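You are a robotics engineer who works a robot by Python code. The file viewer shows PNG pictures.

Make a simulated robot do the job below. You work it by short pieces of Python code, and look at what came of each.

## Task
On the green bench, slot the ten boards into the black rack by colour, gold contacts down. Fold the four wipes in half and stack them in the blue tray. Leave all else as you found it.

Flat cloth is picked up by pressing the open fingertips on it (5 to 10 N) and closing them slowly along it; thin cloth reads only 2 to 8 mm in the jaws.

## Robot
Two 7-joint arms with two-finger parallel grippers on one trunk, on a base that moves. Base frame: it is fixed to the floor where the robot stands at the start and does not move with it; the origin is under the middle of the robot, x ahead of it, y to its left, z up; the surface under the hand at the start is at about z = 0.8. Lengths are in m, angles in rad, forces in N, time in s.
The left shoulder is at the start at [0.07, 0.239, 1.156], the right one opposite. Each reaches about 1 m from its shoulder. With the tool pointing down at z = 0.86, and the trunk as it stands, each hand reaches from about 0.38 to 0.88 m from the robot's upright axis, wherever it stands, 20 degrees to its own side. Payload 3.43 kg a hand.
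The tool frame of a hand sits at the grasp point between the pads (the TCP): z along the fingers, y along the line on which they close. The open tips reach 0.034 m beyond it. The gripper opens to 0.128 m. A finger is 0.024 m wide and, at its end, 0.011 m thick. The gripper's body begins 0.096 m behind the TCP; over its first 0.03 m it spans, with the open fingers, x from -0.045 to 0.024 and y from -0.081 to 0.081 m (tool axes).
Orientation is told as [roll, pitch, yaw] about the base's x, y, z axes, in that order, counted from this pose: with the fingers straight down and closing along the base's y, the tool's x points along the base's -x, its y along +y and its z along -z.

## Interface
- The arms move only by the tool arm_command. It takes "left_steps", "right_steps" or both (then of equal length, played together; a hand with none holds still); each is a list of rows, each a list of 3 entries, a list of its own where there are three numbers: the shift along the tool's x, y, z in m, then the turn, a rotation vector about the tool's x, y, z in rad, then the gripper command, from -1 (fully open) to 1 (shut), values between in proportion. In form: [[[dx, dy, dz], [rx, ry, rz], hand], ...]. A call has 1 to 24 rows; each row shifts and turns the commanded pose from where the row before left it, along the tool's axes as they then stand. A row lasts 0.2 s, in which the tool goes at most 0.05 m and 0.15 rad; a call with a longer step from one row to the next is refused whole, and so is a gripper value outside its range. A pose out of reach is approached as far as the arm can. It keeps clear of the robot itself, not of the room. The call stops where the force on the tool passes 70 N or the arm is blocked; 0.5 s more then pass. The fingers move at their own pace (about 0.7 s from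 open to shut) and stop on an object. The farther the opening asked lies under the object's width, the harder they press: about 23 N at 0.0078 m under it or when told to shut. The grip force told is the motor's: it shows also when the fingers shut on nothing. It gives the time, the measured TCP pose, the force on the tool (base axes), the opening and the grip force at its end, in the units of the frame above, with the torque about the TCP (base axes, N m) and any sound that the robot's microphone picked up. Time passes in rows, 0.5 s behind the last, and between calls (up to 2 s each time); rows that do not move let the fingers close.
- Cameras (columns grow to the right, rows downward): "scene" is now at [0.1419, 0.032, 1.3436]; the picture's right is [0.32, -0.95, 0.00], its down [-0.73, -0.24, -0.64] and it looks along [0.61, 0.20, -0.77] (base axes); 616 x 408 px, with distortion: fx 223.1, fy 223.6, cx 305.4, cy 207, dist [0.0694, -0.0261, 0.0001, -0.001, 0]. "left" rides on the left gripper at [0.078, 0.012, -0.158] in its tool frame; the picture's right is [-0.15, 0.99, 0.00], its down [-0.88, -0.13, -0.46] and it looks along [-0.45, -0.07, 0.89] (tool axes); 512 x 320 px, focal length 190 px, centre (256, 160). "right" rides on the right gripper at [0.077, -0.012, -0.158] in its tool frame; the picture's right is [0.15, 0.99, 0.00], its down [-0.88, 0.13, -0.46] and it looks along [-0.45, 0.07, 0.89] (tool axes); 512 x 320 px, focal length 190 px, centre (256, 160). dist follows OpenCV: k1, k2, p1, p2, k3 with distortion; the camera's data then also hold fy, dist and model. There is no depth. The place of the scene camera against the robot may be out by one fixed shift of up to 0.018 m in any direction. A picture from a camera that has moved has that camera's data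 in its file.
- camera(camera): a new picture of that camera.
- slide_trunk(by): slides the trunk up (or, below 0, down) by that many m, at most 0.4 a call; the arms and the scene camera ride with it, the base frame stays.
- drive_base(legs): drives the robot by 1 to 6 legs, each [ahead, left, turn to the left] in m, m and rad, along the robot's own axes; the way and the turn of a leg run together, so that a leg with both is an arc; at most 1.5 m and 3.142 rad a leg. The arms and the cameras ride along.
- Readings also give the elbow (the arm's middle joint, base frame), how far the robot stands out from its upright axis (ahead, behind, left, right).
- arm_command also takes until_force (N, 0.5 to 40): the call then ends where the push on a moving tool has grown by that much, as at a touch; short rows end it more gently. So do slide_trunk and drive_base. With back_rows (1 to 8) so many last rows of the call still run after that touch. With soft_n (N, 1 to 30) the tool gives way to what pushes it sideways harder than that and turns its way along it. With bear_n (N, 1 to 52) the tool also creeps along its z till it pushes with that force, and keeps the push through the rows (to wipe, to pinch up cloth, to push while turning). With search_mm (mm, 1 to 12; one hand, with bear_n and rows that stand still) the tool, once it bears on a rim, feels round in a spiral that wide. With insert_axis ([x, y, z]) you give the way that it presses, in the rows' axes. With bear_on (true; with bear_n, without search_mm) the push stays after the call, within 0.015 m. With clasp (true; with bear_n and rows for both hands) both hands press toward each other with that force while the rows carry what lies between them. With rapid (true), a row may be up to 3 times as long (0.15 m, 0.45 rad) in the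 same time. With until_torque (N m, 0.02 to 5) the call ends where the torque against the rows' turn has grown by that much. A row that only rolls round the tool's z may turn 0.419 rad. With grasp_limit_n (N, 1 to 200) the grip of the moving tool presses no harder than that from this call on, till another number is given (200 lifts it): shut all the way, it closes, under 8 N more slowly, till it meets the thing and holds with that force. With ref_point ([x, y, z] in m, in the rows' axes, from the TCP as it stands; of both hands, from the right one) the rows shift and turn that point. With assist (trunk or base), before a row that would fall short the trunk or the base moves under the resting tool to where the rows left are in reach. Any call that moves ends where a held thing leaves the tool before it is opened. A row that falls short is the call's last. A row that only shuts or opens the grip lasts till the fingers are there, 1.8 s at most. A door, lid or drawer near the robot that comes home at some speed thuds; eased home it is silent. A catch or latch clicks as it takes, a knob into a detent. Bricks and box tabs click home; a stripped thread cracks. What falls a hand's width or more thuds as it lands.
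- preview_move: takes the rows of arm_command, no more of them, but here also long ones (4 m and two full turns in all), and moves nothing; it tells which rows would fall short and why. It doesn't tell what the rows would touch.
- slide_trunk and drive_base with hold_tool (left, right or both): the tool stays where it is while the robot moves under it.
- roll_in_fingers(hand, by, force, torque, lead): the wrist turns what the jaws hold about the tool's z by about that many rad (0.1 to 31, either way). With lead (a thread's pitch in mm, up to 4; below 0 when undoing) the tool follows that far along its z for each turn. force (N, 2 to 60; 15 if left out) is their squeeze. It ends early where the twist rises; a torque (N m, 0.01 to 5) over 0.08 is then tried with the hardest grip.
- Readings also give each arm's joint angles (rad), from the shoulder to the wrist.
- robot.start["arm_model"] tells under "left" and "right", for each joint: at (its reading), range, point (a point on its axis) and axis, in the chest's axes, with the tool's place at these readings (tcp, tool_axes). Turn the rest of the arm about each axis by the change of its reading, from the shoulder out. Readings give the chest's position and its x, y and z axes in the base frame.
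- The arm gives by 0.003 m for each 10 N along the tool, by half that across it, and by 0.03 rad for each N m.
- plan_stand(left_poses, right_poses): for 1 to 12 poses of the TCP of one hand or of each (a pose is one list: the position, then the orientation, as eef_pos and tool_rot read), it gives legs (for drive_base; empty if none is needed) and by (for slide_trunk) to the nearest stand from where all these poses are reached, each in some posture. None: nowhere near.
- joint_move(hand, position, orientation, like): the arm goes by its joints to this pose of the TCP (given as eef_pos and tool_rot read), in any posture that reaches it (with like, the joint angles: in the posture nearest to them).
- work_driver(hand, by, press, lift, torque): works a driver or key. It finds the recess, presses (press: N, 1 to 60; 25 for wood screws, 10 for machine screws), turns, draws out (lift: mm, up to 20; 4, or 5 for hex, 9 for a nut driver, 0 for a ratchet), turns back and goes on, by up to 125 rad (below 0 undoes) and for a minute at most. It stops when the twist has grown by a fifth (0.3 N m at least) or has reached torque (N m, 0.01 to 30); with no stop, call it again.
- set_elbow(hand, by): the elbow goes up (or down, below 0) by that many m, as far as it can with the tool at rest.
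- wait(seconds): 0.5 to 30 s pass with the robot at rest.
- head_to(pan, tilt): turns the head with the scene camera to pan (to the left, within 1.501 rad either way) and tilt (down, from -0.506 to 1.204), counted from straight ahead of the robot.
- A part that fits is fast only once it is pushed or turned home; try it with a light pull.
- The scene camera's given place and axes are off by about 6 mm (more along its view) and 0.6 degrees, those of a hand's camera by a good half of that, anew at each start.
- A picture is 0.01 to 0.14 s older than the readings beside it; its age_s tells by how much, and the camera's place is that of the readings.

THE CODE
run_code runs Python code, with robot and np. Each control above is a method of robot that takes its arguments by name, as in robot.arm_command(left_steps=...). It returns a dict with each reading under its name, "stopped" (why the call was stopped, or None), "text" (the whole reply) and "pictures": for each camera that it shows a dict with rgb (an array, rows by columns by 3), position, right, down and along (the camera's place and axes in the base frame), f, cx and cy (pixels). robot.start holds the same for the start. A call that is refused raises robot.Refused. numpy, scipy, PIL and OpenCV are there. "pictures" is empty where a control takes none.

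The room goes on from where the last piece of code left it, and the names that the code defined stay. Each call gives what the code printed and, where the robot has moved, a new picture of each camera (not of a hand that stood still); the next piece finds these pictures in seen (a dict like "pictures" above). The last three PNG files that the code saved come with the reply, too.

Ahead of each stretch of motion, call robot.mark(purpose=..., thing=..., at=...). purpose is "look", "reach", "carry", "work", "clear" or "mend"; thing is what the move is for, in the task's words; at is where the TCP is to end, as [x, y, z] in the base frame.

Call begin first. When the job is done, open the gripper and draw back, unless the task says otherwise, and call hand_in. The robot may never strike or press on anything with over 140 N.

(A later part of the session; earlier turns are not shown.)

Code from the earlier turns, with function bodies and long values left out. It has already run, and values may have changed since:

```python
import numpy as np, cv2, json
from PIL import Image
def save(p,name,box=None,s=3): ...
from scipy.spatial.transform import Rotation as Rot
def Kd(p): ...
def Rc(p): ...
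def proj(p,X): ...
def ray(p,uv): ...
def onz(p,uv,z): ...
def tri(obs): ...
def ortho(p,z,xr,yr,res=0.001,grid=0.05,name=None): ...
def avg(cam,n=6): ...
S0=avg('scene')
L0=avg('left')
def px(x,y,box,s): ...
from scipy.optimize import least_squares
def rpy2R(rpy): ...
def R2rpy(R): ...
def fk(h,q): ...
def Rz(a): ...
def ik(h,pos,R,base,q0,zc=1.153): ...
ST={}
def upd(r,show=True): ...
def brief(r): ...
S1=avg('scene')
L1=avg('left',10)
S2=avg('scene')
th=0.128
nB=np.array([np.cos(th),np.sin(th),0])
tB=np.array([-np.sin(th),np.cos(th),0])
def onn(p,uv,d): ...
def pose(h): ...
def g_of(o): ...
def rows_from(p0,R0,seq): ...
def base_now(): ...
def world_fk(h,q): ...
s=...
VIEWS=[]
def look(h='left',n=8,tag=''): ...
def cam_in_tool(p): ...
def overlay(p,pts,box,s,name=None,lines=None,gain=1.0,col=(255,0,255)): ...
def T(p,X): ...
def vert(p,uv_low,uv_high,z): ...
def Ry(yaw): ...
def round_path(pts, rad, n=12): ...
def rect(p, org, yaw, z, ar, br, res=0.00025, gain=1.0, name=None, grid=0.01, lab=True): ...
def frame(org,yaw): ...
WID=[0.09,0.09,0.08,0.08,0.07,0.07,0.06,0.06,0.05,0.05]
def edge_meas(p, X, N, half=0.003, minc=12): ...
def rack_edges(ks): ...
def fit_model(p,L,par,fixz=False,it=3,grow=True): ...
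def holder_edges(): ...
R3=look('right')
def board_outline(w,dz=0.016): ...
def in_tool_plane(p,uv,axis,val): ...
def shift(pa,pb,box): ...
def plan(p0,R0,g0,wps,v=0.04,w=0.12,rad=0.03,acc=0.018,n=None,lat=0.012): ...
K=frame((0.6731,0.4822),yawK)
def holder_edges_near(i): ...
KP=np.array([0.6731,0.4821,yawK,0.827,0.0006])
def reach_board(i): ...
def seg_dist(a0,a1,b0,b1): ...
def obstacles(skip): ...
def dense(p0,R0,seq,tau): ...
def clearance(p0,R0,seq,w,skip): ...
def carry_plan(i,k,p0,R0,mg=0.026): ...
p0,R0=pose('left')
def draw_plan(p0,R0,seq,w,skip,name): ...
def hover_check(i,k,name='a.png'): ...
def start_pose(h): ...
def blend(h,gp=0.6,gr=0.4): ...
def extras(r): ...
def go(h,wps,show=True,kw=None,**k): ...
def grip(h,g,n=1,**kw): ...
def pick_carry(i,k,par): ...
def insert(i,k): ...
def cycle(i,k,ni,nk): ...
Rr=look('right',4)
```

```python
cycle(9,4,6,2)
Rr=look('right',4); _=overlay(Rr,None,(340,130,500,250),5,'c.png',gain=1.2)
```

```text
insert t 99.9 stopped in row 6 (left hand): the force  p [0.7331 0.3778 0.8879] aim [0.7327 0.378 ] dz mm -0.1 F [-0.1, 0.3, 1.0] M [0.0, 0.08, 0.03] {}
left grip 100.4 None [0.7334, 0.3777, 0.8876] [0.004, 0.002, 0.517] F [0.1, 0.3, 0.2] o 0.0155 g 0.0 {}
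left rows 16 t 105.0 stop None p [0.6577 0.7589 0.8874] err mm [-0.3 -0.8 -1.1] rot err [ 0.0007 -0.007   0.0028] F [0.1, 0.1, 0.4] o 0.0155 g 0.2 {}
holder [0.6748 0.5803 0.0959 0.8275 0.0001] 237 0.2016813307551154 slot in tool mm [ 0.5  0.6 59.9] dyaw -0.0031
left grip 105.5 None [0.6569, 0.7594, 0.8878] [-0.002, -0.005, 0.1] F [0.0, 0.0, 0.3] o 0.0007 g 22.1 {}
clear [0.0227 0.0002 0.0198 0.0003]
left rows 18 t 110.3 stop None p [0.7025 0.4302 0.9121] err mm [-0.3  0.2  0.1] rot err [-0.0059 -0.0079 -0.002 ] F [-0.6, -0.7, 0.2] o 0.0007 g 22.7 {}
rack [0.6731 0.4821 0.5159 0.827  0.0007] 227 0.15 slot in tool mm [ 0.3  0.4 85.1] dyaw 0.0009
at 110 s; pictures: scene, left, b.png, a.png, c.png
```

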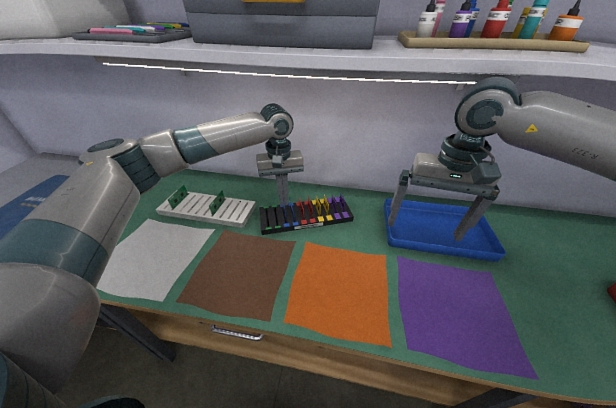

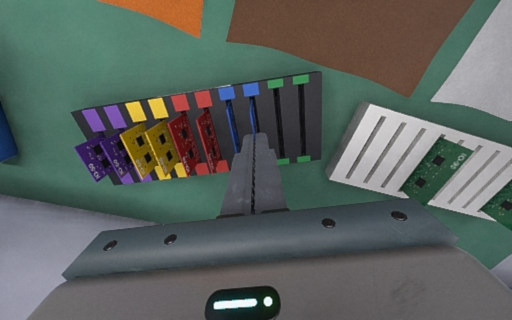

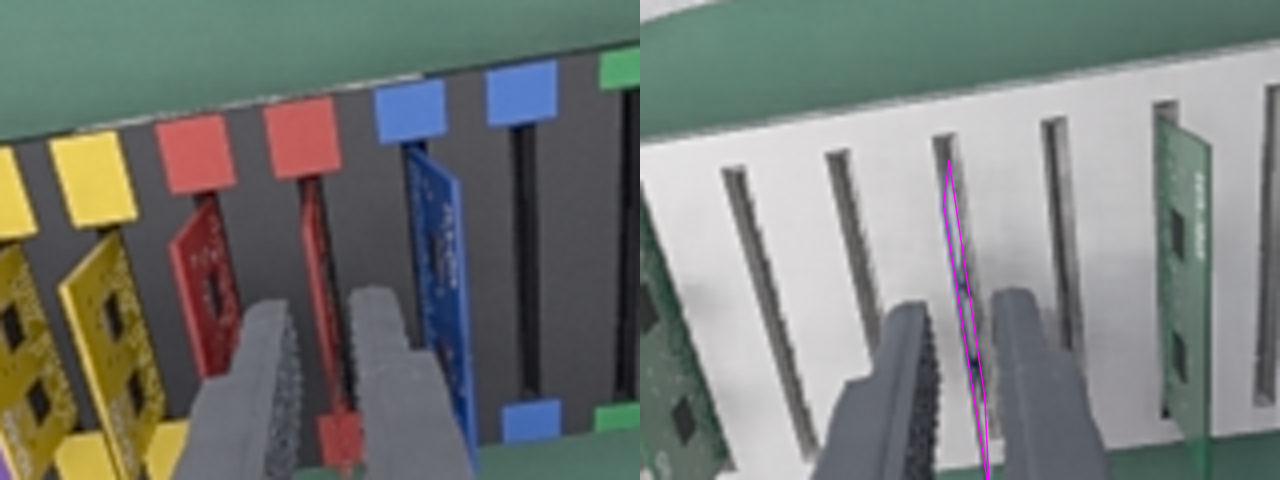

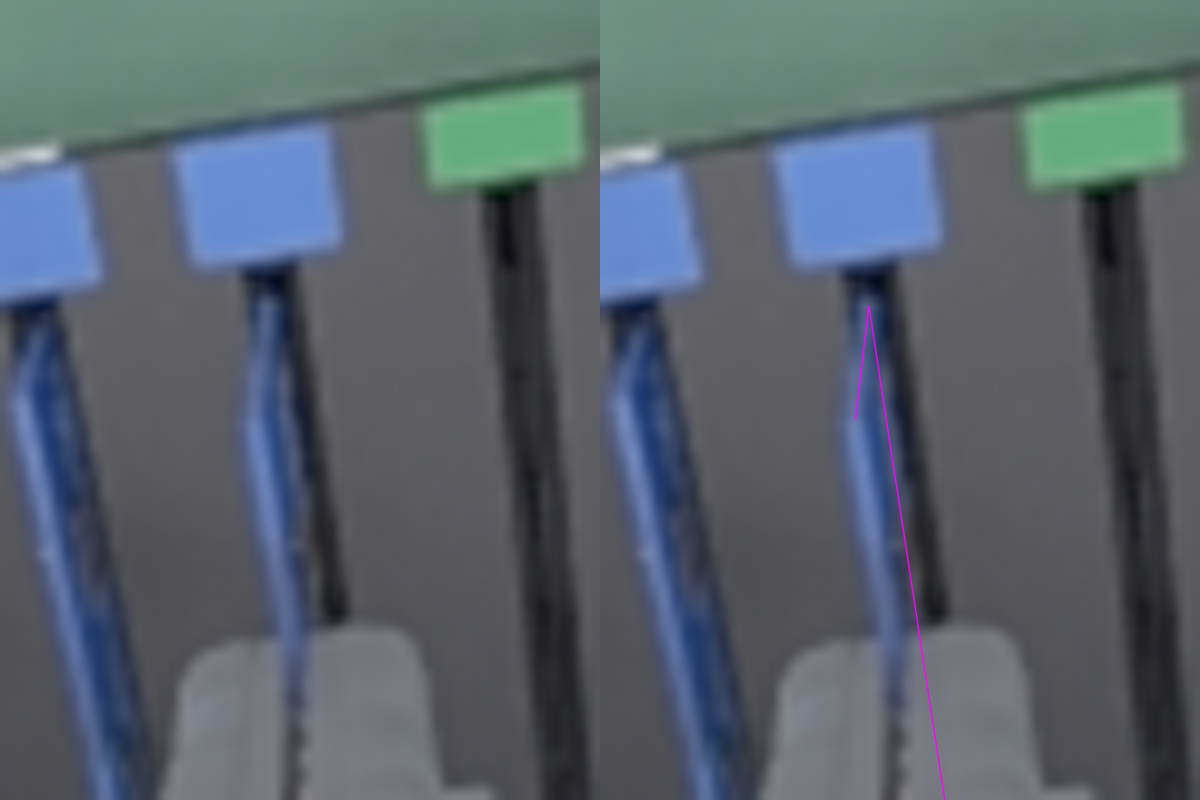

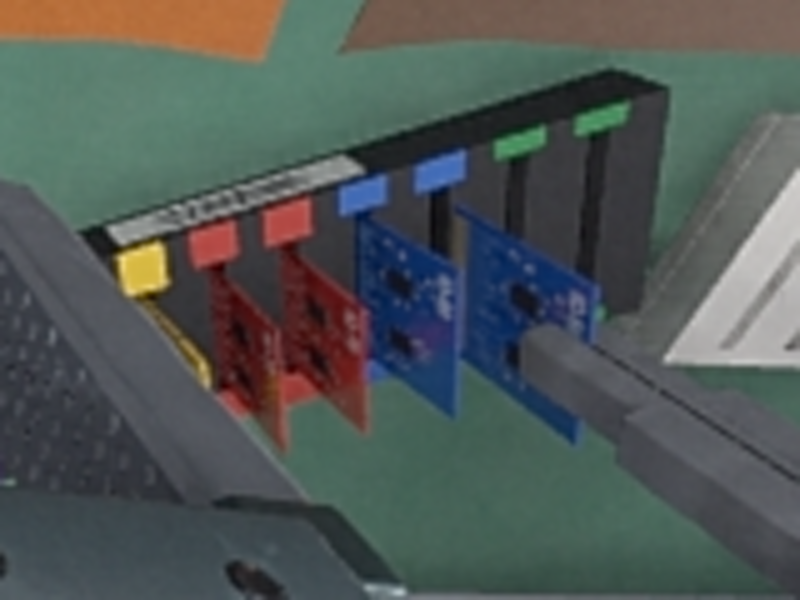

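```python
cycle(6,2,3,1)
Rr=look('right',4); _=overlay(Rr,None,(350,130,510,250),5,'c.png',gain=1.2)
```

```text
insert t 112.2 stopped in row 6 (left hand): the force  p [0.7033 0.43   0.8876] aim [0.7025 0.4299] dz mm -0.2 F [-0.5, 0.0, 1.0] M [0.05, -0.08, 0.03] {}
left grip 112.5 None [0.7026, 0.4297, 0.8873] [0.002, -0.005, 0.515] F [0.2, -0.4, -0.1] o 0.0155 g 0.0 {}
left rows 13 t 115.9 stop None p [0.6664 0.6701 0.8877] err mm [-0.3  0.  -0.8] rot err [ 0.0002 -0.002   0.0018] F [0.1, 0.4, 0.4] o 0.0155 g 0.1 {}
holder [0.6752 0.5803 0.095  0.8275 0.0001] 244 0.20249816937181223 slot in tool mm [-0.2 -0.2 60.2] dyaw -0.003
left grip 117.1 None [0.6662, 0.6702, 0.8882] [-0.002, 0.0, 0.096] F [0.0, 0.6, 0.6] o 0.0007 g 23.2 {}
clear [0.03   0.0001 0.0311 0.0002]
left rows 11 t 119.8 stop None p [0.6883 0.4556 0.9129] err mm [ 0.4 -0.5  0.9] rot err [ 0.001  -0.0017 -0.002 ] F [-0.4, 0.5, 0.0] o 0.0007 g 22.9 {}
rack [0.6731 0.4819 0.5169 0.827  0.0007] 179 0.16 slot in tool mm [ 0.4  0.4 85.9] dyaw 0.0019
at 120 s; pictures: scene, left, b.png, a.png, c.png
```

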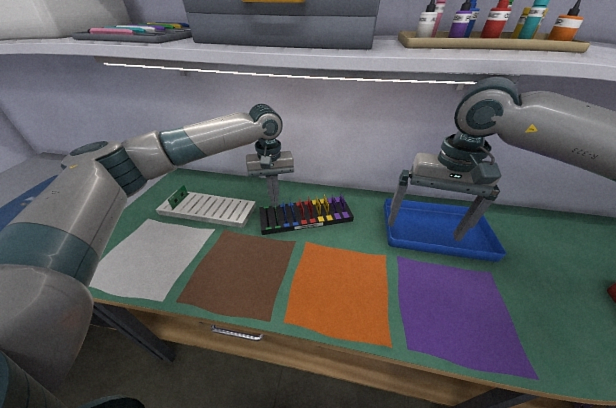

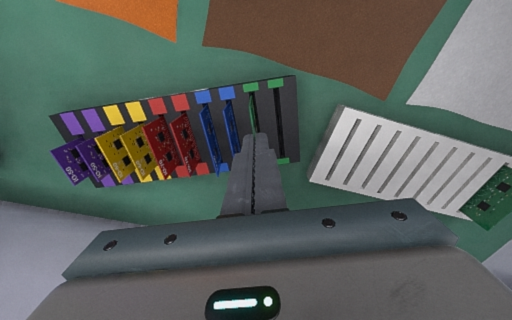

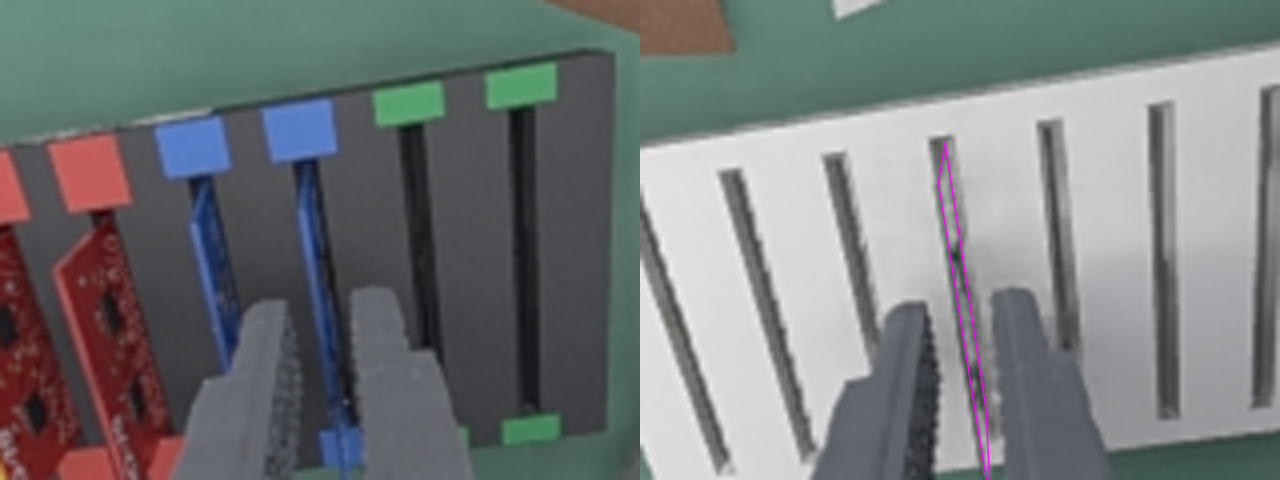

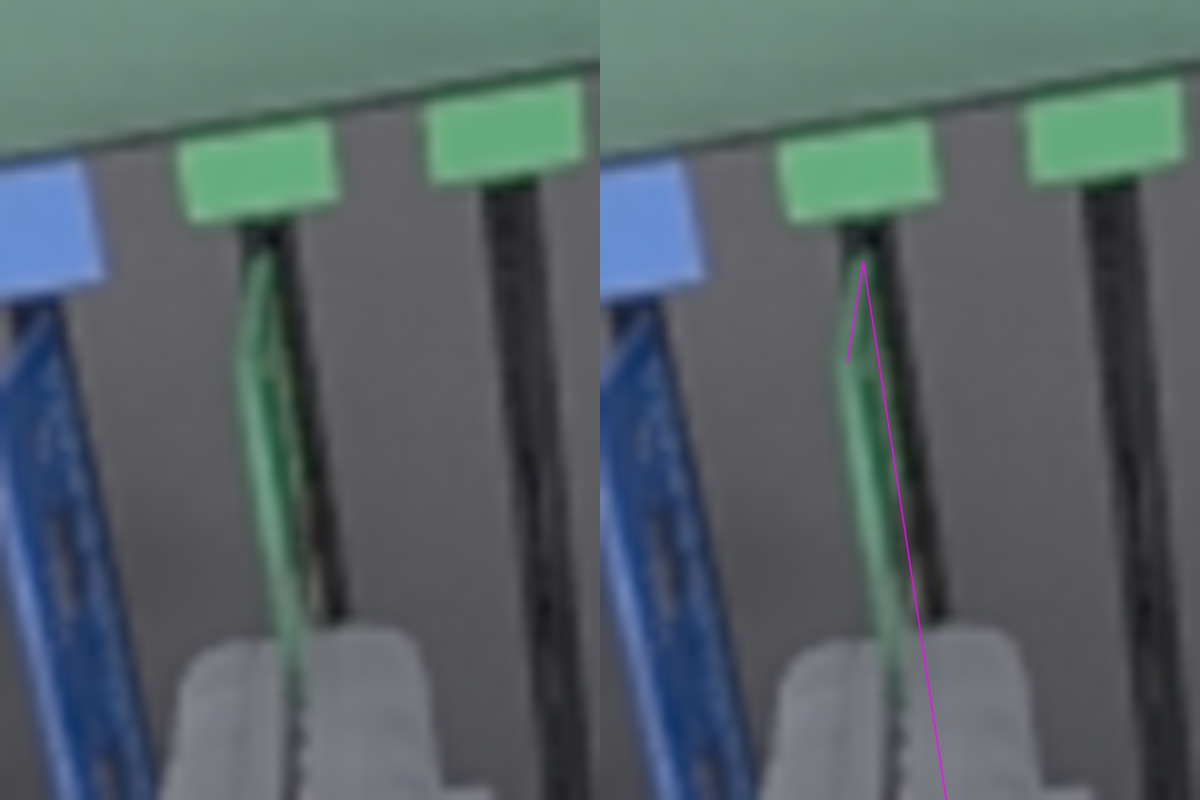

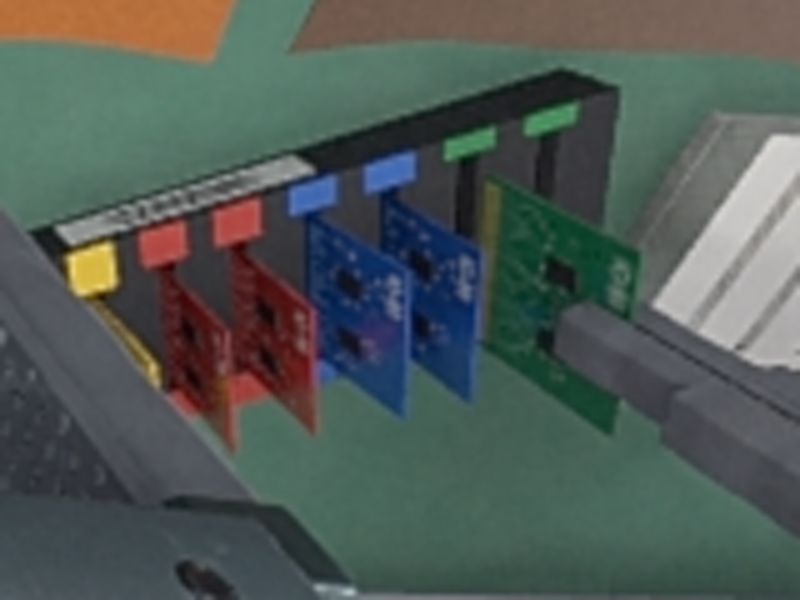

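```python
cycle(3,1,8,0)
Rr=look('right',4); _=overlay(Rr,None,(350,130,510,250),5,'c.png',gain=1.2)
```

```text
insert t 121.8 stopped in row 6 (left hand): the force  p [0.6877 0.4556 0.8875] aim [0.6876 0.4558] dz mm -0.7 F [-0.6, 0.8, 1.8] M [-0.01, 0.05, 0.06] {}
left grip 122.5 None [0.688, 0.4548, 0.8873] [0.0, 0.0, 0.515] F [0.5, 0.3, 1.0] o 0.0155 g 0.1 {}
left rows 15 t 126.0 stop None p [0.6519 0.8203 0.8878] err mm [-0.3  0.9 -0.7] rot err [ 0.0003 -0.003   0.0048] F [-0.2, 0.2, -0.1] o 0.0155 g 0.0 {}
holder [0.6748 0.5805 0.097  0.8275 0.0001] 185 0.17563548391546435 slot in tool mm [ 0.6 -0.9 60.3] dyaw -0.004
left grip 126.5 None [0.6515, 0.8196, 0.8879] [-0.002, -0.003, 0.101] F [-0.4, 0.7, 0.2] o 0.0007 g 23.6 {}
clear [0.03   0.0001 0.0311 0.0002]
left rows 14 t 129.8 stop None p [0.6727 0.4823 0.912 ] err mm [-0.4  0.1  0. ] rot err [-0.0036  0.0003 -0.004 ] F [-0.1, 0.5, -0.3] o 0.0007 g 22.4 {}
rack [0.673  0.4819 0.5163 0.827  0.0007] 144 0.13 slot in tool mm [-0.2 -0.3 85. ] dyaw 0.0033
at 130 s; pictures: scene, left, b.png, a.png, c.png
```

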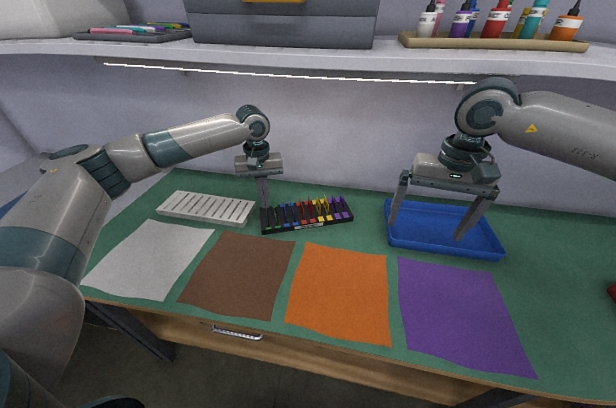

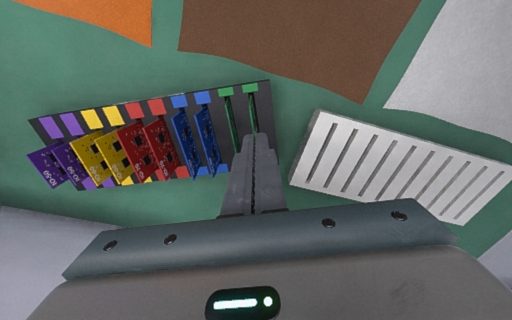

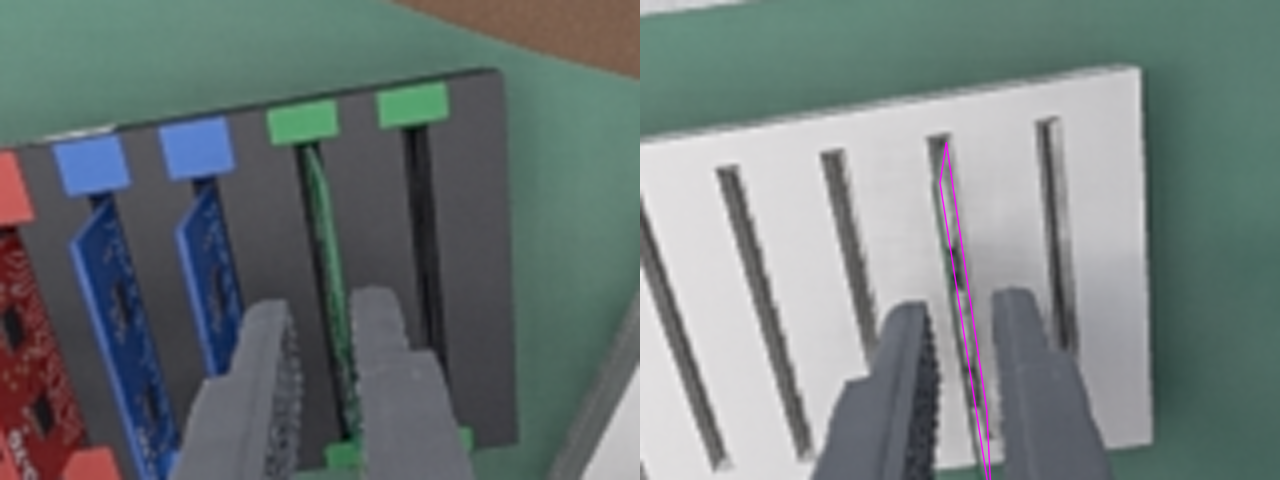

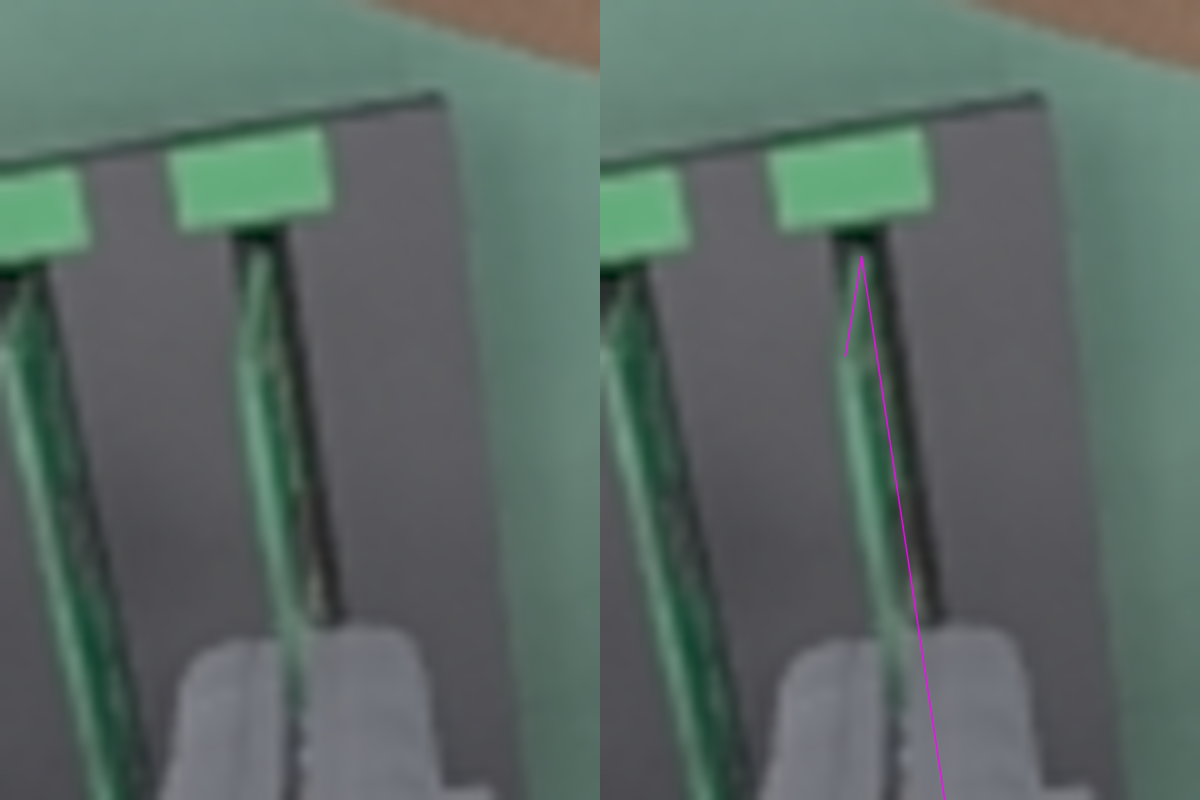

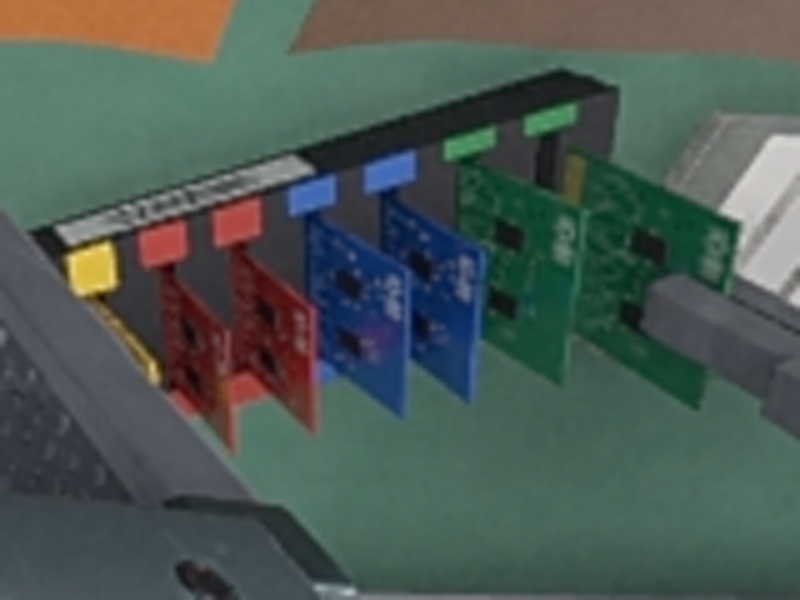

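```python
insert(8,0)
v=look(tag='all in',n=8);Rr=look('right',6);S4=look('scene',8)
lines=[np.array([K(-WID[k]/2,-0.03*k,0.827),K(-WID[k]/2,-0.03*k,0.872),K(WID[k]/2,-0.03*k,0.872)]) for k in range(10)]
_=overlay(v,None,(0,70,290,230),5,'a.png',gain=1.3,lines=lines)
_=overlay(Rr,None,(300,130,510,250),6,'b.png',gain=1.2)
```

```text
insert t 131.7 stopped in row 6 (left hand): the force  p [0.673  0.4824 0.888 ] aim [0.6733 0.4822] dz mm 0.1 F [-0.3, -0.1, 1.2] M [0.09, -0.13, 0.03] {}
left grip 132.3 None [0.6731, 0.4828, 0.8876] [-0.003, 0.002, 0.513] F [0.1, 0.1, 0.3] o 0.0155 g 0.1 {}
at 132 s; pictures: scene, left, a.png, b.png
```

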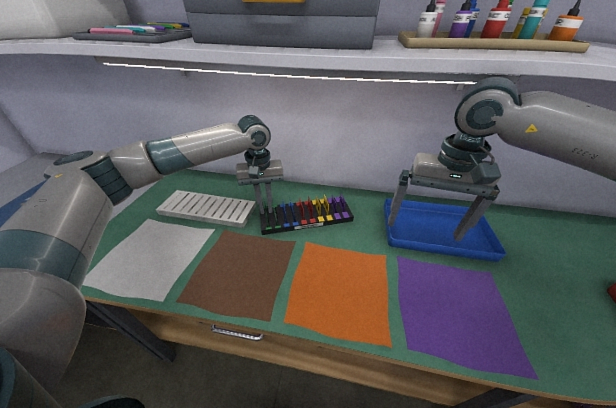

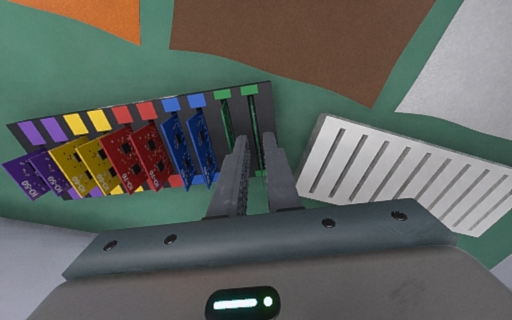

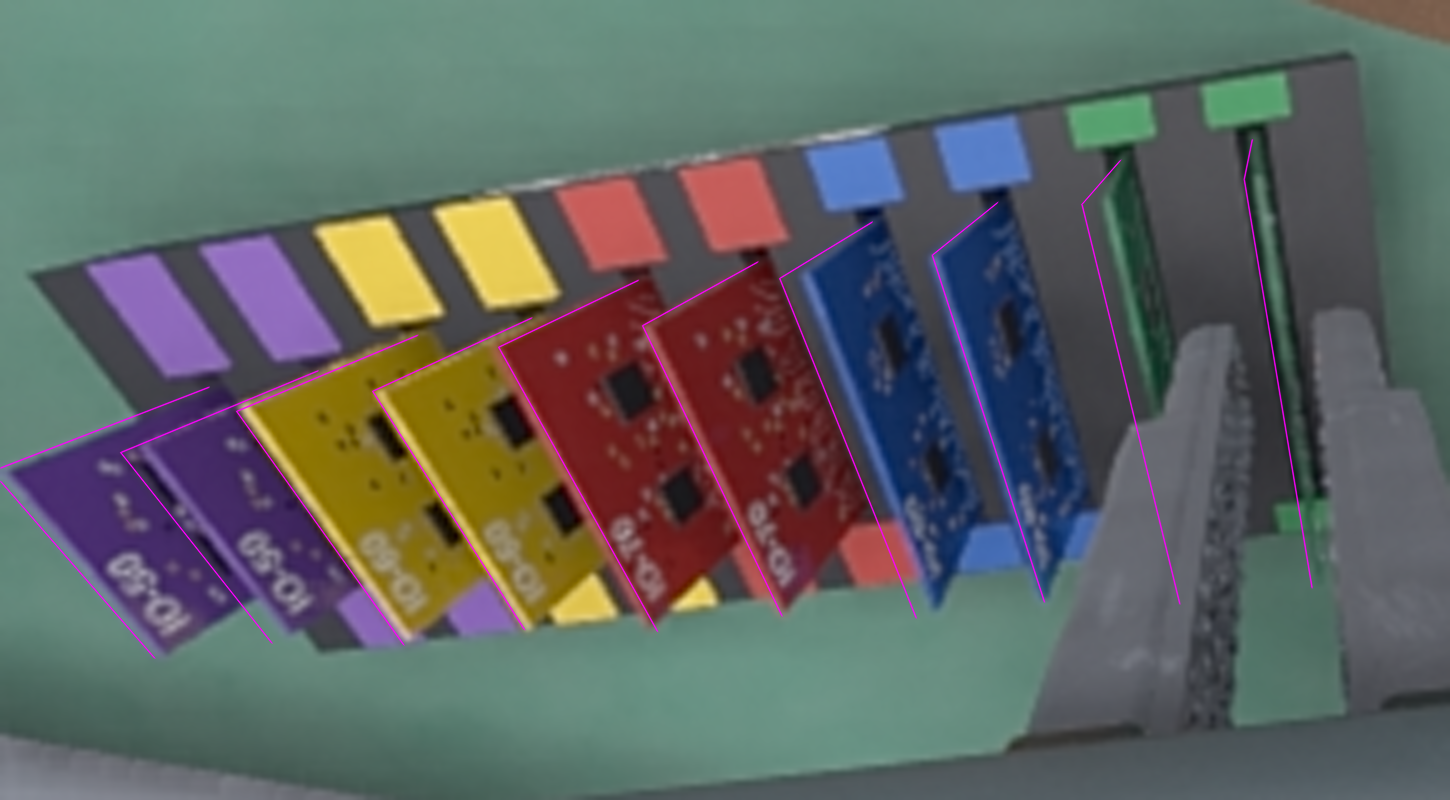

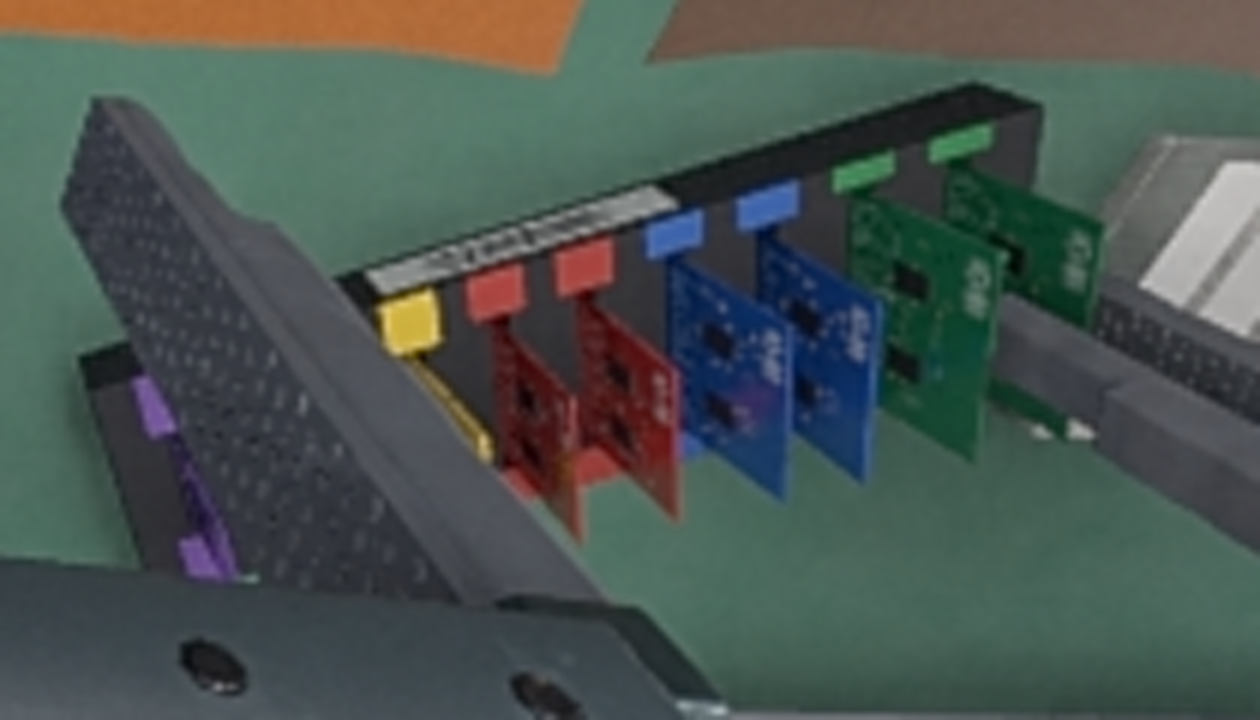

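```python
ZB=0.803
def B(n,t,z): return n*nB+t*tB+np.array([0,0,z])
def toB(X): X=np.atleast_2d(X); return np.c_[X@nB,X@tB,X[:,2]]
def bench_view(p,z,nr=(0.37,0.72),tr=(-0.33,0.87),res=0.001,name=None,grid=0.05,gain=1.0):
    return rect(p,(0,0),th,z,nr,tr,res=res,name=name,grid=grid,gain=gain)
def cmask(f,col):
    r,g,b=[f[...,i] for i in range(3)];s=r+g+b+1e-6
    if col=='orange': return (r/s>0.47)&(b/s<0.24)&(r>90)
    if col=='purple': return (b/s>0.40)&(r>g*1.1)&(r/s>0.27)
    if col=='brown': return (r/s>0.38)&(r/s<0.52)&(g/s<0.345)&(g>b)&(b/s>0.2)
    if col=='white': return (s>390)&(g/s<0.35)&(b/s<0.365)
WT=dict(purple=-0.16,orange=0.122,brown=0.41,white=0.696)
def wipe_corners(p,col,z=ZB+0.001,res=0.0005):
    tc=WT[col];im,f,As,Bs=bench_view(p,z,(0.397,0.685),(tc-0.14,tc+0.14),res,grid=0)
    m=cmask(cv2.GaussianBlur(f,(0,0),1),col).astype(np.uint8);m=cv2.morphologyEx(m,cv2.MORPH_OPEN,np.ones((3,3)))
    n,lab,st,_=cv2.connectedComponentsWithStats(m);j=1+np.argmax(st[1:,4]);m=lab==j
    ii,jj=np.nonzero(m);N=As[ii];Tt=Bs[jj]
    C=np.array([[N[k],Tt[k]] for k in [np.argmax(-N+Tt),np.argmax(-N-Tt),np.argmax(N-Tt),np.argmax(N+Tt)]]) # near-left, near-right, far-right, far-left
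    return C,m,As,Bs
for col in WT:
    for nm,p in [('S2',S2),('S4',S4),('L0',L0),('L1',L1),('R0',R0 if isinstance(R0,dict) else R3),('V',VIEWS[0])]:
        try:
            C,m,_,_=wipe_corners(p,col); print(col,nm,C.round(4).tolist(),round(m.sum()*0.25e-6,4))
        except Exception as e: pass
```

```text
purple S2 [[0.4195, -0.02], [0.4175, -0.2585], [0.6585, -0.262], [0.6615, -0.0235]] 0.0578
purple S4 [[0.4195, -0.02], [0.4175, -0.2585], [0.6585, -0.262], [0.6625, -0.0245]] 0.0579
purple L0 [[0.415, -0.0285], [0.5145, -0.269], [0.6465, -0.272], [0.5865, -0.0335]] 0.0478
purple L1 [[0.486, -0.023], [0.643, -0.1965], [0.6445, -0.1965], [0.654, -0.0355]] 0.0142
purple R0 [[0.4445, -0.0295], [0.449, -0.27], [0.6615, -0.28], [0.665, -0.0375]] 0.0519
purple V [[0.6555, -0.0345], [0.6555, -0.037], [0.659, -0.0385], [0.658, -0.0345]] 0.0
orange S2 [[0.4195, 0.259], [0.417, 0.019], [0.658, 0.0145], [0.66, 0.253]] 0.0588
orange S4 [[0.4195, 0.259], [0.417, 0.0185], [0.656, 0.013], [0.661, 0.2515]] 0.0588
orange L0 [[0.4155, 0.2515], [0.413, 0.015], [0.5675, 0.0075], [0.4535, 0.251]] 0.0234
orange L1 [[0.4155, 0.2525], [0.4475, 0.0175], [0.6335, 0.0195], [0.5805, 0.2475]] 0.0501
orange R0 [[0.44, 0.2475], [0.445, 0.0075], [0.6615, -0.003], [0.666, 0.239]] 0.0532
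orange V [[0.4195, 0.253], [0.415, 0.177], [0.654, 0.0035], [0.6615, 0.2435]] 0.0423
brown S2 [[0.4195, 0.5365], [0.415, 0.2955], [0.6565, 0.2925], [0.662, 0.5295]] 0.059
brown S4 [[0.42, 0.5365], [0.4155, 0.295], [0.658, 0.292], [0.6615, 0.5305]] 0.0589
brown L0 [[0.4185, 0.5315], [0.4125, 0.2875], [0.635, 0.284], [0.665, 0.52]] 0.0576
brown L1 [[0.418, 0.532], [0.4125, 0.289], [0.6495, 0.3335], [0.662, 0.5205]] 0.0442
brown R0 [[0.4375, 0.3435], [0.4385, 0.2825], [0.662, 0.275], [0.6625, 0.4855]] 0.0298
brown V [[0.466, 0.5335], [0.4245, 0.2885], [0.6585, 0.2795], [0.666, 0.5225]] 0.0519
white S2 [[0.4185, 0.8185], [0.413, 0.5715], [0.6595, 0.5675], [0.664, 0.811]] 0.049
white S4 [[0.418, 0.8055], [0.4135, 0.5715], [0.66, 0.568], [0.663, 0.811]] 0.0606
white L0 [[0.4195, 0.815], [0.412, 0.565], [0.6615, 0.746], [0.6695, 0.8045]] 0.0433
white L1 [[0.4185, 0.814], [0.4125, 0.565], [0.6615, 0.5565], [0.6045, 0.8075]] 0.0529
white V [[0.5165, 0.818], [0.4735, 0.5685], [0.663, 0.5565], [0.669, 0.8055]] 0.0415
at 132 s; pictures: none, as the robot has not moved
```

```python
def corr_cam(p,c):
    q=dict(p);R=Rc(p);q['position']=p['position']+R.T@c[:3];R2=Rot.from_rotvec(c[3:6]).as_matrix()@R
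    q['right'],q['down'],q['along']=R2;return q
true=dict(orange=[[0.4165,0.2525],[0.413,0.015],[0.656,0.0035],[0.6615,0.2435]],brown=[[0.4183,0.532],[0.4125,0.2885],[0.6585,0.2795],[0.665,0.5215]],white=[[0.419,0.8145],[0.4122,0.565],[0.6622,0.5565],[0.669,0.805]])
X=[];U=[]
for col in true:
    C,_,_,_=wipe_corners(S2,col)
    for a,b in zip(true[col],C): X.append(B(*a,ZB+0.001));U.append(proj(S2,B(*b,ZB+0.001))[0])
C,_,_,_=wipe_corners(S2,'purple')
for a,j in [([0.415,-0.0285],0),([0.660,-0.0350],3),([0.657,-0.275],2)]: X.append(B(*a,ZB+0.001));U.append(proj(S2,B(*C[j],ZB+0.001))[0])
pr,_,_=fit_model(S2,rack_edges(range(4,10)),KP+[-0.005,0.011,0,0,0],fixz=True,it=5);print(pr)
for k in(4,9):
    for a in(-0.04,0.04): X.append(K(a,-0.03*k,0.827));U.append(proj(S2,frame(pr[:2],pr[2])(a,-0.03*k,0.827))[0])
X=np.array(X);U=np.array(U)
s=least_squares(lambda c:np.r_[(proj(corr_cam(S2,c),X)-U).ravel(),c[:3]/0.012*0.4,c[3:]/0.01*0.4],np.zeros(6),loss='soft_l1',f_scale=0.5);SC=s.x;print(SC,np.abs(s.fun[:-6]).mean(),np.abs(s.fun[:-6]).max())
S2c=corr_cam(S2,SC);S4c=corr_cam(S4,SC)
WCN={}
for col in WT:
    C,m,As,Bs=wipe_corners(S2c if col!='white' else corr_cam(S2,SC),col);WCN[col]=C;print(col,C.round(4).tolist())
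_=bench_view(S4c,ZB+0.001,name='a.png',res=0.0008)
v9=[v for v in VIEWS if v['tag']=='hover 9'][0]
for z in(0.84,):
    a=bench_view(S4c,z,(0.66,0.95),(-0.37,0.03),0.0006,grid=0.02)[0];b=bench_view(v9,z,(0.66,0.95),(-0.37,0.03),0.0006,grid=0.02)[0];c=bench_view(R3,z,(0.66,0.95),(-0.37,0.03),0.0006,grid=0.02)[0]
    d=bench_view(S4c,ZB,(0.66,0.95),(-0.37,0.03),0.0006,grid=0.02)[0]
    Image.fromarray(np.vstack([np.hstack([a,b]),np.hstack([c,d])])).save('b.png')
```

```text
Traceback (most recent call last):
  File "code41", line 12, in <module>
    pr,_,_=fit_model(S2,rack_edges(range(4,10)),KP+[-0.005,0.011,0,0,0],fixz=True,it=5);print(pr)
           ~~~~~~~~~^^^^^^^^^^^^^^^^^^^^^^^^^^^^^^^^^^^^^^^^^^^^^^^^^^^^^^^^^^^^^^^^^^^
  File "code20", line 35, in fit_model
    X,N=geo(par);d=edge_meas(p,X,N);ok=np.isfinite(d);uv=proj(p,(X+N*np.nan_to_num(d)[:,None])[ok])
                   ~~~~~~~~~^^^^^^^
  File "code20", line 6, in edge_meas
    g=p['flt']@np.array([0.3,0.59,0.11],np.float32)
      ~^^^^^^^
KeyError: 'flt'
at 132 s; pictures: none, as the robot has not moved
```

```python
S2['flt']=S2['rgb'].astype(np.float32)
X=list(X);U=list(U)
pr,n_,e_=fit_model(S2,rack_edges(range(2,10)),KP+[-0.003,0.011,0,0,0],fixz=True,it=5);print(pr,n_,e_)
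for k in(4,9):
    for a in(-0.04,0.04): X.append(K(a,-0.03*k,0.827));U.append(proj(S2,frame(pr[:2],pr[2])(a,-0.03*k,0.827))[0])
X=np.array(X);U=np.array(U)
s=least_squares(lambda c:np.r_[(proj(corr_cam(S2,c),X)-U).ravel(),c[:3]/0.012*0.4,c[3:]/0.01*0.4],np.zeros(6),loss='soft_l1',f_scale=0.5);SC=s.x;print(SC,np.abs(s.fun[:-6]).mean(),np.abs(s.fun[:-6]).max())
S2c=corr_cam(S2,SC);S4c=corr_cam(S4,SC)
WCN={}
for col in WT:
    C,m,As,Bs=wipe_corners(S2c if col!='white' else corr_cam(S1,SC),col);WCN[col]=C;print(col,C.round(4).tolist())
_=bench_view(S4c,ZB+0.001,name='a.png',res=0.0008)
v9=[v for v in VIEWS if v['tag']=='hover 9'][0]
z=0.84
a=bench_view(S4c,z,(0.66,0.95),(-0.37,0.03),0.0006,grid=0.02)[0];b=bench_view(v9,z,(0.66,0.95),(-0.37,0.03),0.0006,grid=0.02)[0];c=bench_view(R3,z,(0.66,0.95),(-0.37,0.03),0.0006,grid=0.02)[0]
d=bench_view(corr_cam(S0,SC),z,(0.66,0.95),(-0.37,0.03),0.0006,grid=0.02)[0]
Image.fromarray(np.vstack([np.hstack([a,b]),np.hstack([c,d])])).save('b.png')
```

```text
[0.6676 0.4939 0.5289 0.827  0.0006] 347 0.7622339217666014
[ 0.0051  0.0039 -0.0071 -0.0049 -0.0061 -0.0039] 0.4373977011420891 2.3073815504250774
purple [[0.4165, -0.0265], [0.412, -0.269], [0.655, -0.275], [0.6595, -0.0345]]
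orange [[0.4175, 0.2515], [0.4125, 0.0105], [0.6555, 0.0025], [0.66, 0.2435]]
brown [[0.4195, 0.5305], [0.413, 0.288], [0.657, 0.284], [0.664, 0.522]]
white [[0.4185, 0.814], [0.4125, 0.5655], [0.6615, 0.5605], [0.6665, 0.8]]
at 132 s; pictures: a.png, b.png
```

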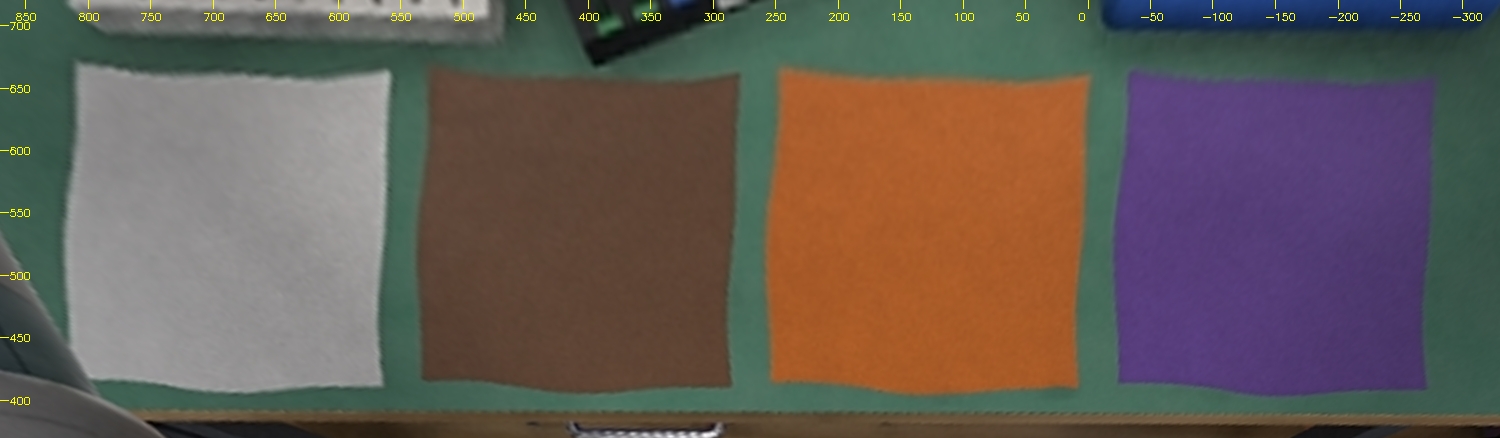

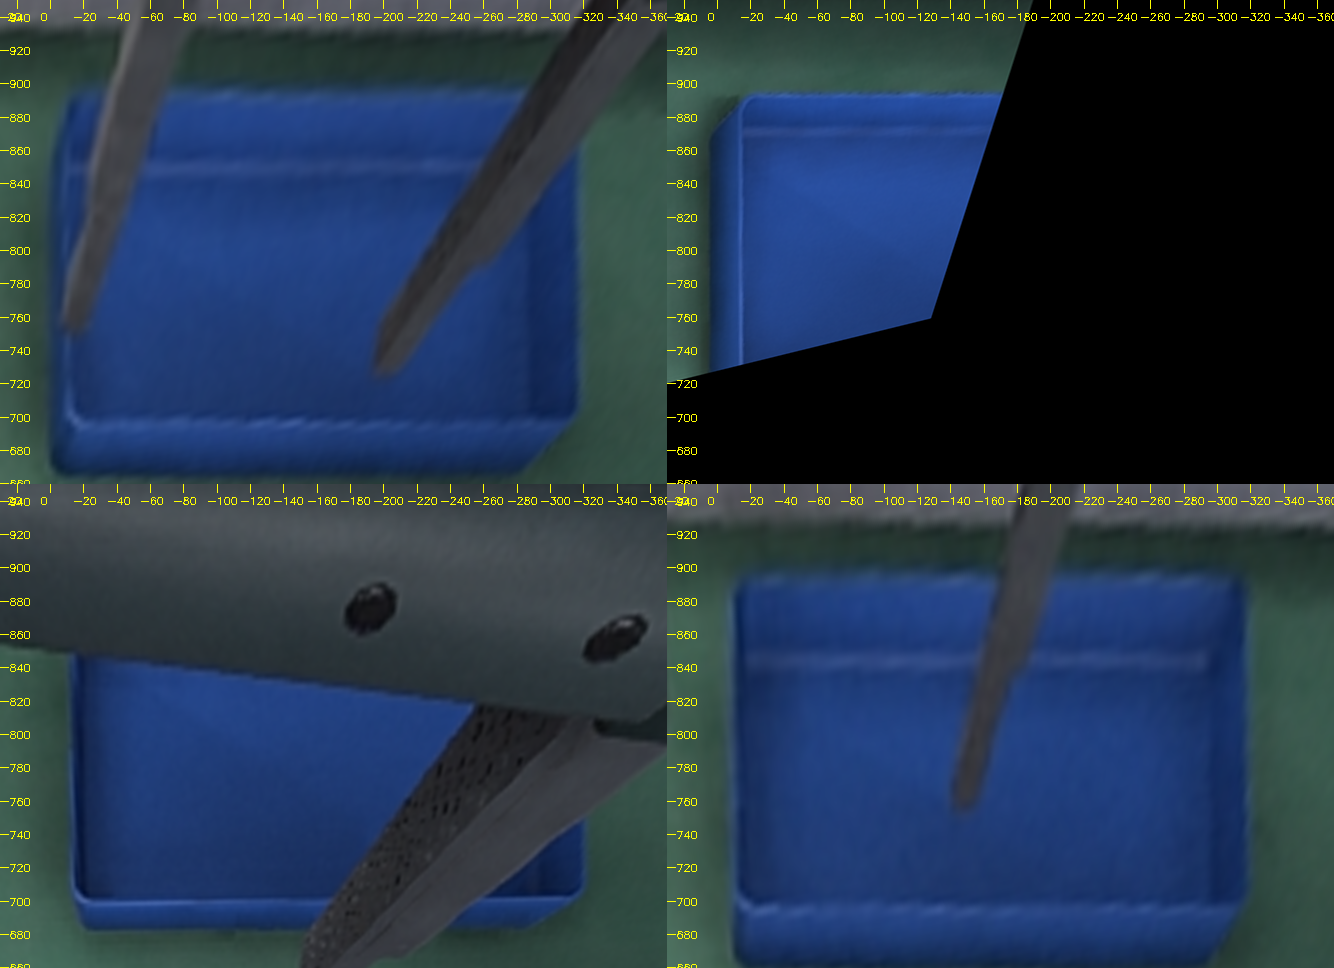

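```python
def Rw(al=0.0,dy=0.0):
    x=tB;z=np.sin(al)*nB+np.array([0,0,-np.cos(al)]);y=np.cross(z,x)
    return Rz(dy)@np.stack([x,y,z],1)
def tcp_from_tip(tip,R): return np.array(tip)-R[:,2]*0.034
print(R2rpy(Rw(0)),R2rpy(Rw(0.52)))
MID=dict(purple=(-0.022,-0.272),orange=(0.257,0.007),brown=(0.537,0.286),white=(0.819,0.565))
qL=np.array(ST['left_joint angles']);qR=np.array(ST['right_joint angles'])
qL0=qL.copy();qL0[6]-=1.6;qR0=qR.copy();qR0[6]+=1.4
def chk(nm,n,tl,tr,z,al,base):
    out=nm
    for h,t,q0 in(('left',tl,qL0),('right',tr,qR0)):
        R=Rw(al);q,e=ik(h,tcp_from_tip(B(n,t,z),R),R,base,q0);out+='\n    %s %s e=%.4f elbow %s'%(h,q.round(2),e,fk(h,q)[2][3].round(2))
    print(out)
bs=base_now()
for c in('purple','orange','brown'): chk(c,0.536,MID[c][0]-0.022,MID[c][1]+0.022,0.805,0,bs)
chk('tray near',0.70,-0.062,-0.268,0.97,0.55,bs)
chk('tray far',0.875,-0.062,-0.268,0.93,0.55,bs)
chk('tray down',0.77,-0.062,-0.268,0.82,0.5,bs)
b2=np.r_[np.array(bs[:2])+0.3*tB[:2],0]
chk('white',0.538,MID['white'][0]-0.022,MID['white'][1]+0.022,0.805,0,b2)
```

```text
[ 0.      0.     -1.4428] [ 0.52    0.     -1.4428]
purple
    left [ 1.3  -0.01 -1.47  1.64  1.31 -1.69  0.17] e=0.0000 elbow [ 0.48  0.2  -0.11]
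    right [ 1.42  1.05 -1.6   2.   -1.7   1.46 -0.73] e=0.0000 elbow [ 0.31 -0.6  -0.04]
orange
    left [ 1.24  0.66 -1.41  2.2   1.34 -1.68  0.07] e=0.0000 elbow [ 0.41  0.47 -0.11]
    right [ 1.4   0.45 -1.59  2.04 -1.75  1.56 -0.11] e=0.0000 elbow [ 0.46 -0.4  -0.07]
brown
    left [ 1.21  1.36 -1.41  2.21  1.4  -1.46 -0.59] e=0.0000 elbow [ 0.18  0.65 -0.04]
    right [ 1.42 -0.2  -1.63  1.53 -1.71  1.54  0.04] e=0.0000 elbow [ 0.47 -0.12 -0.06]
tray near
    left [ 1.59 -0.05 -1.47  1.53  1.03 -1.73  0.07] e=0.0000 elbow [0.49 0.18 0.01]
    right [ 1.58  1.04 -1.46  1.92 -1.91  1.29 -0.78] e=0.0000 elbow [ 0.31 -0.59  0.01]
tray far
    left [ 1.56 -0.16 -1.53  0.83  1.04 -1.36 -0.4 ] e=0.0000 elbow [0.48 0.14 0.  ]
    right [ 1.56  0.68 -1.53  1.25 -1.84  1.11 -1.08] e=0.0000 elbow [ 0.42 -0.49 -0.  ]
tray down
    left [ 1.39 -0.07 -1.57  1.24  0.9  -1.47 -0.09] e=0.0000 elbow [ 0.48  0.18 -0.07]
    right [ 1.4   0.87 -1.58  1.61 -2.01  1.05 -0.84] e=0.0000 elbow [ 0.36 -0.55 -0.05]
white
    left [ 1.21  1.32 -1.41  2.22  1.39 -1.48 -0.54] e=0.0000 elbow [ 0.2   0.64 -0.04]
    right [ 1.42 -0.15 -1.63  1.58 -1.72  1.54  0.04] e=0.0000 elbow [ 0.48 -0.14 -0.06]
at 132 s; pictures: none, as the robot has not moved
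```

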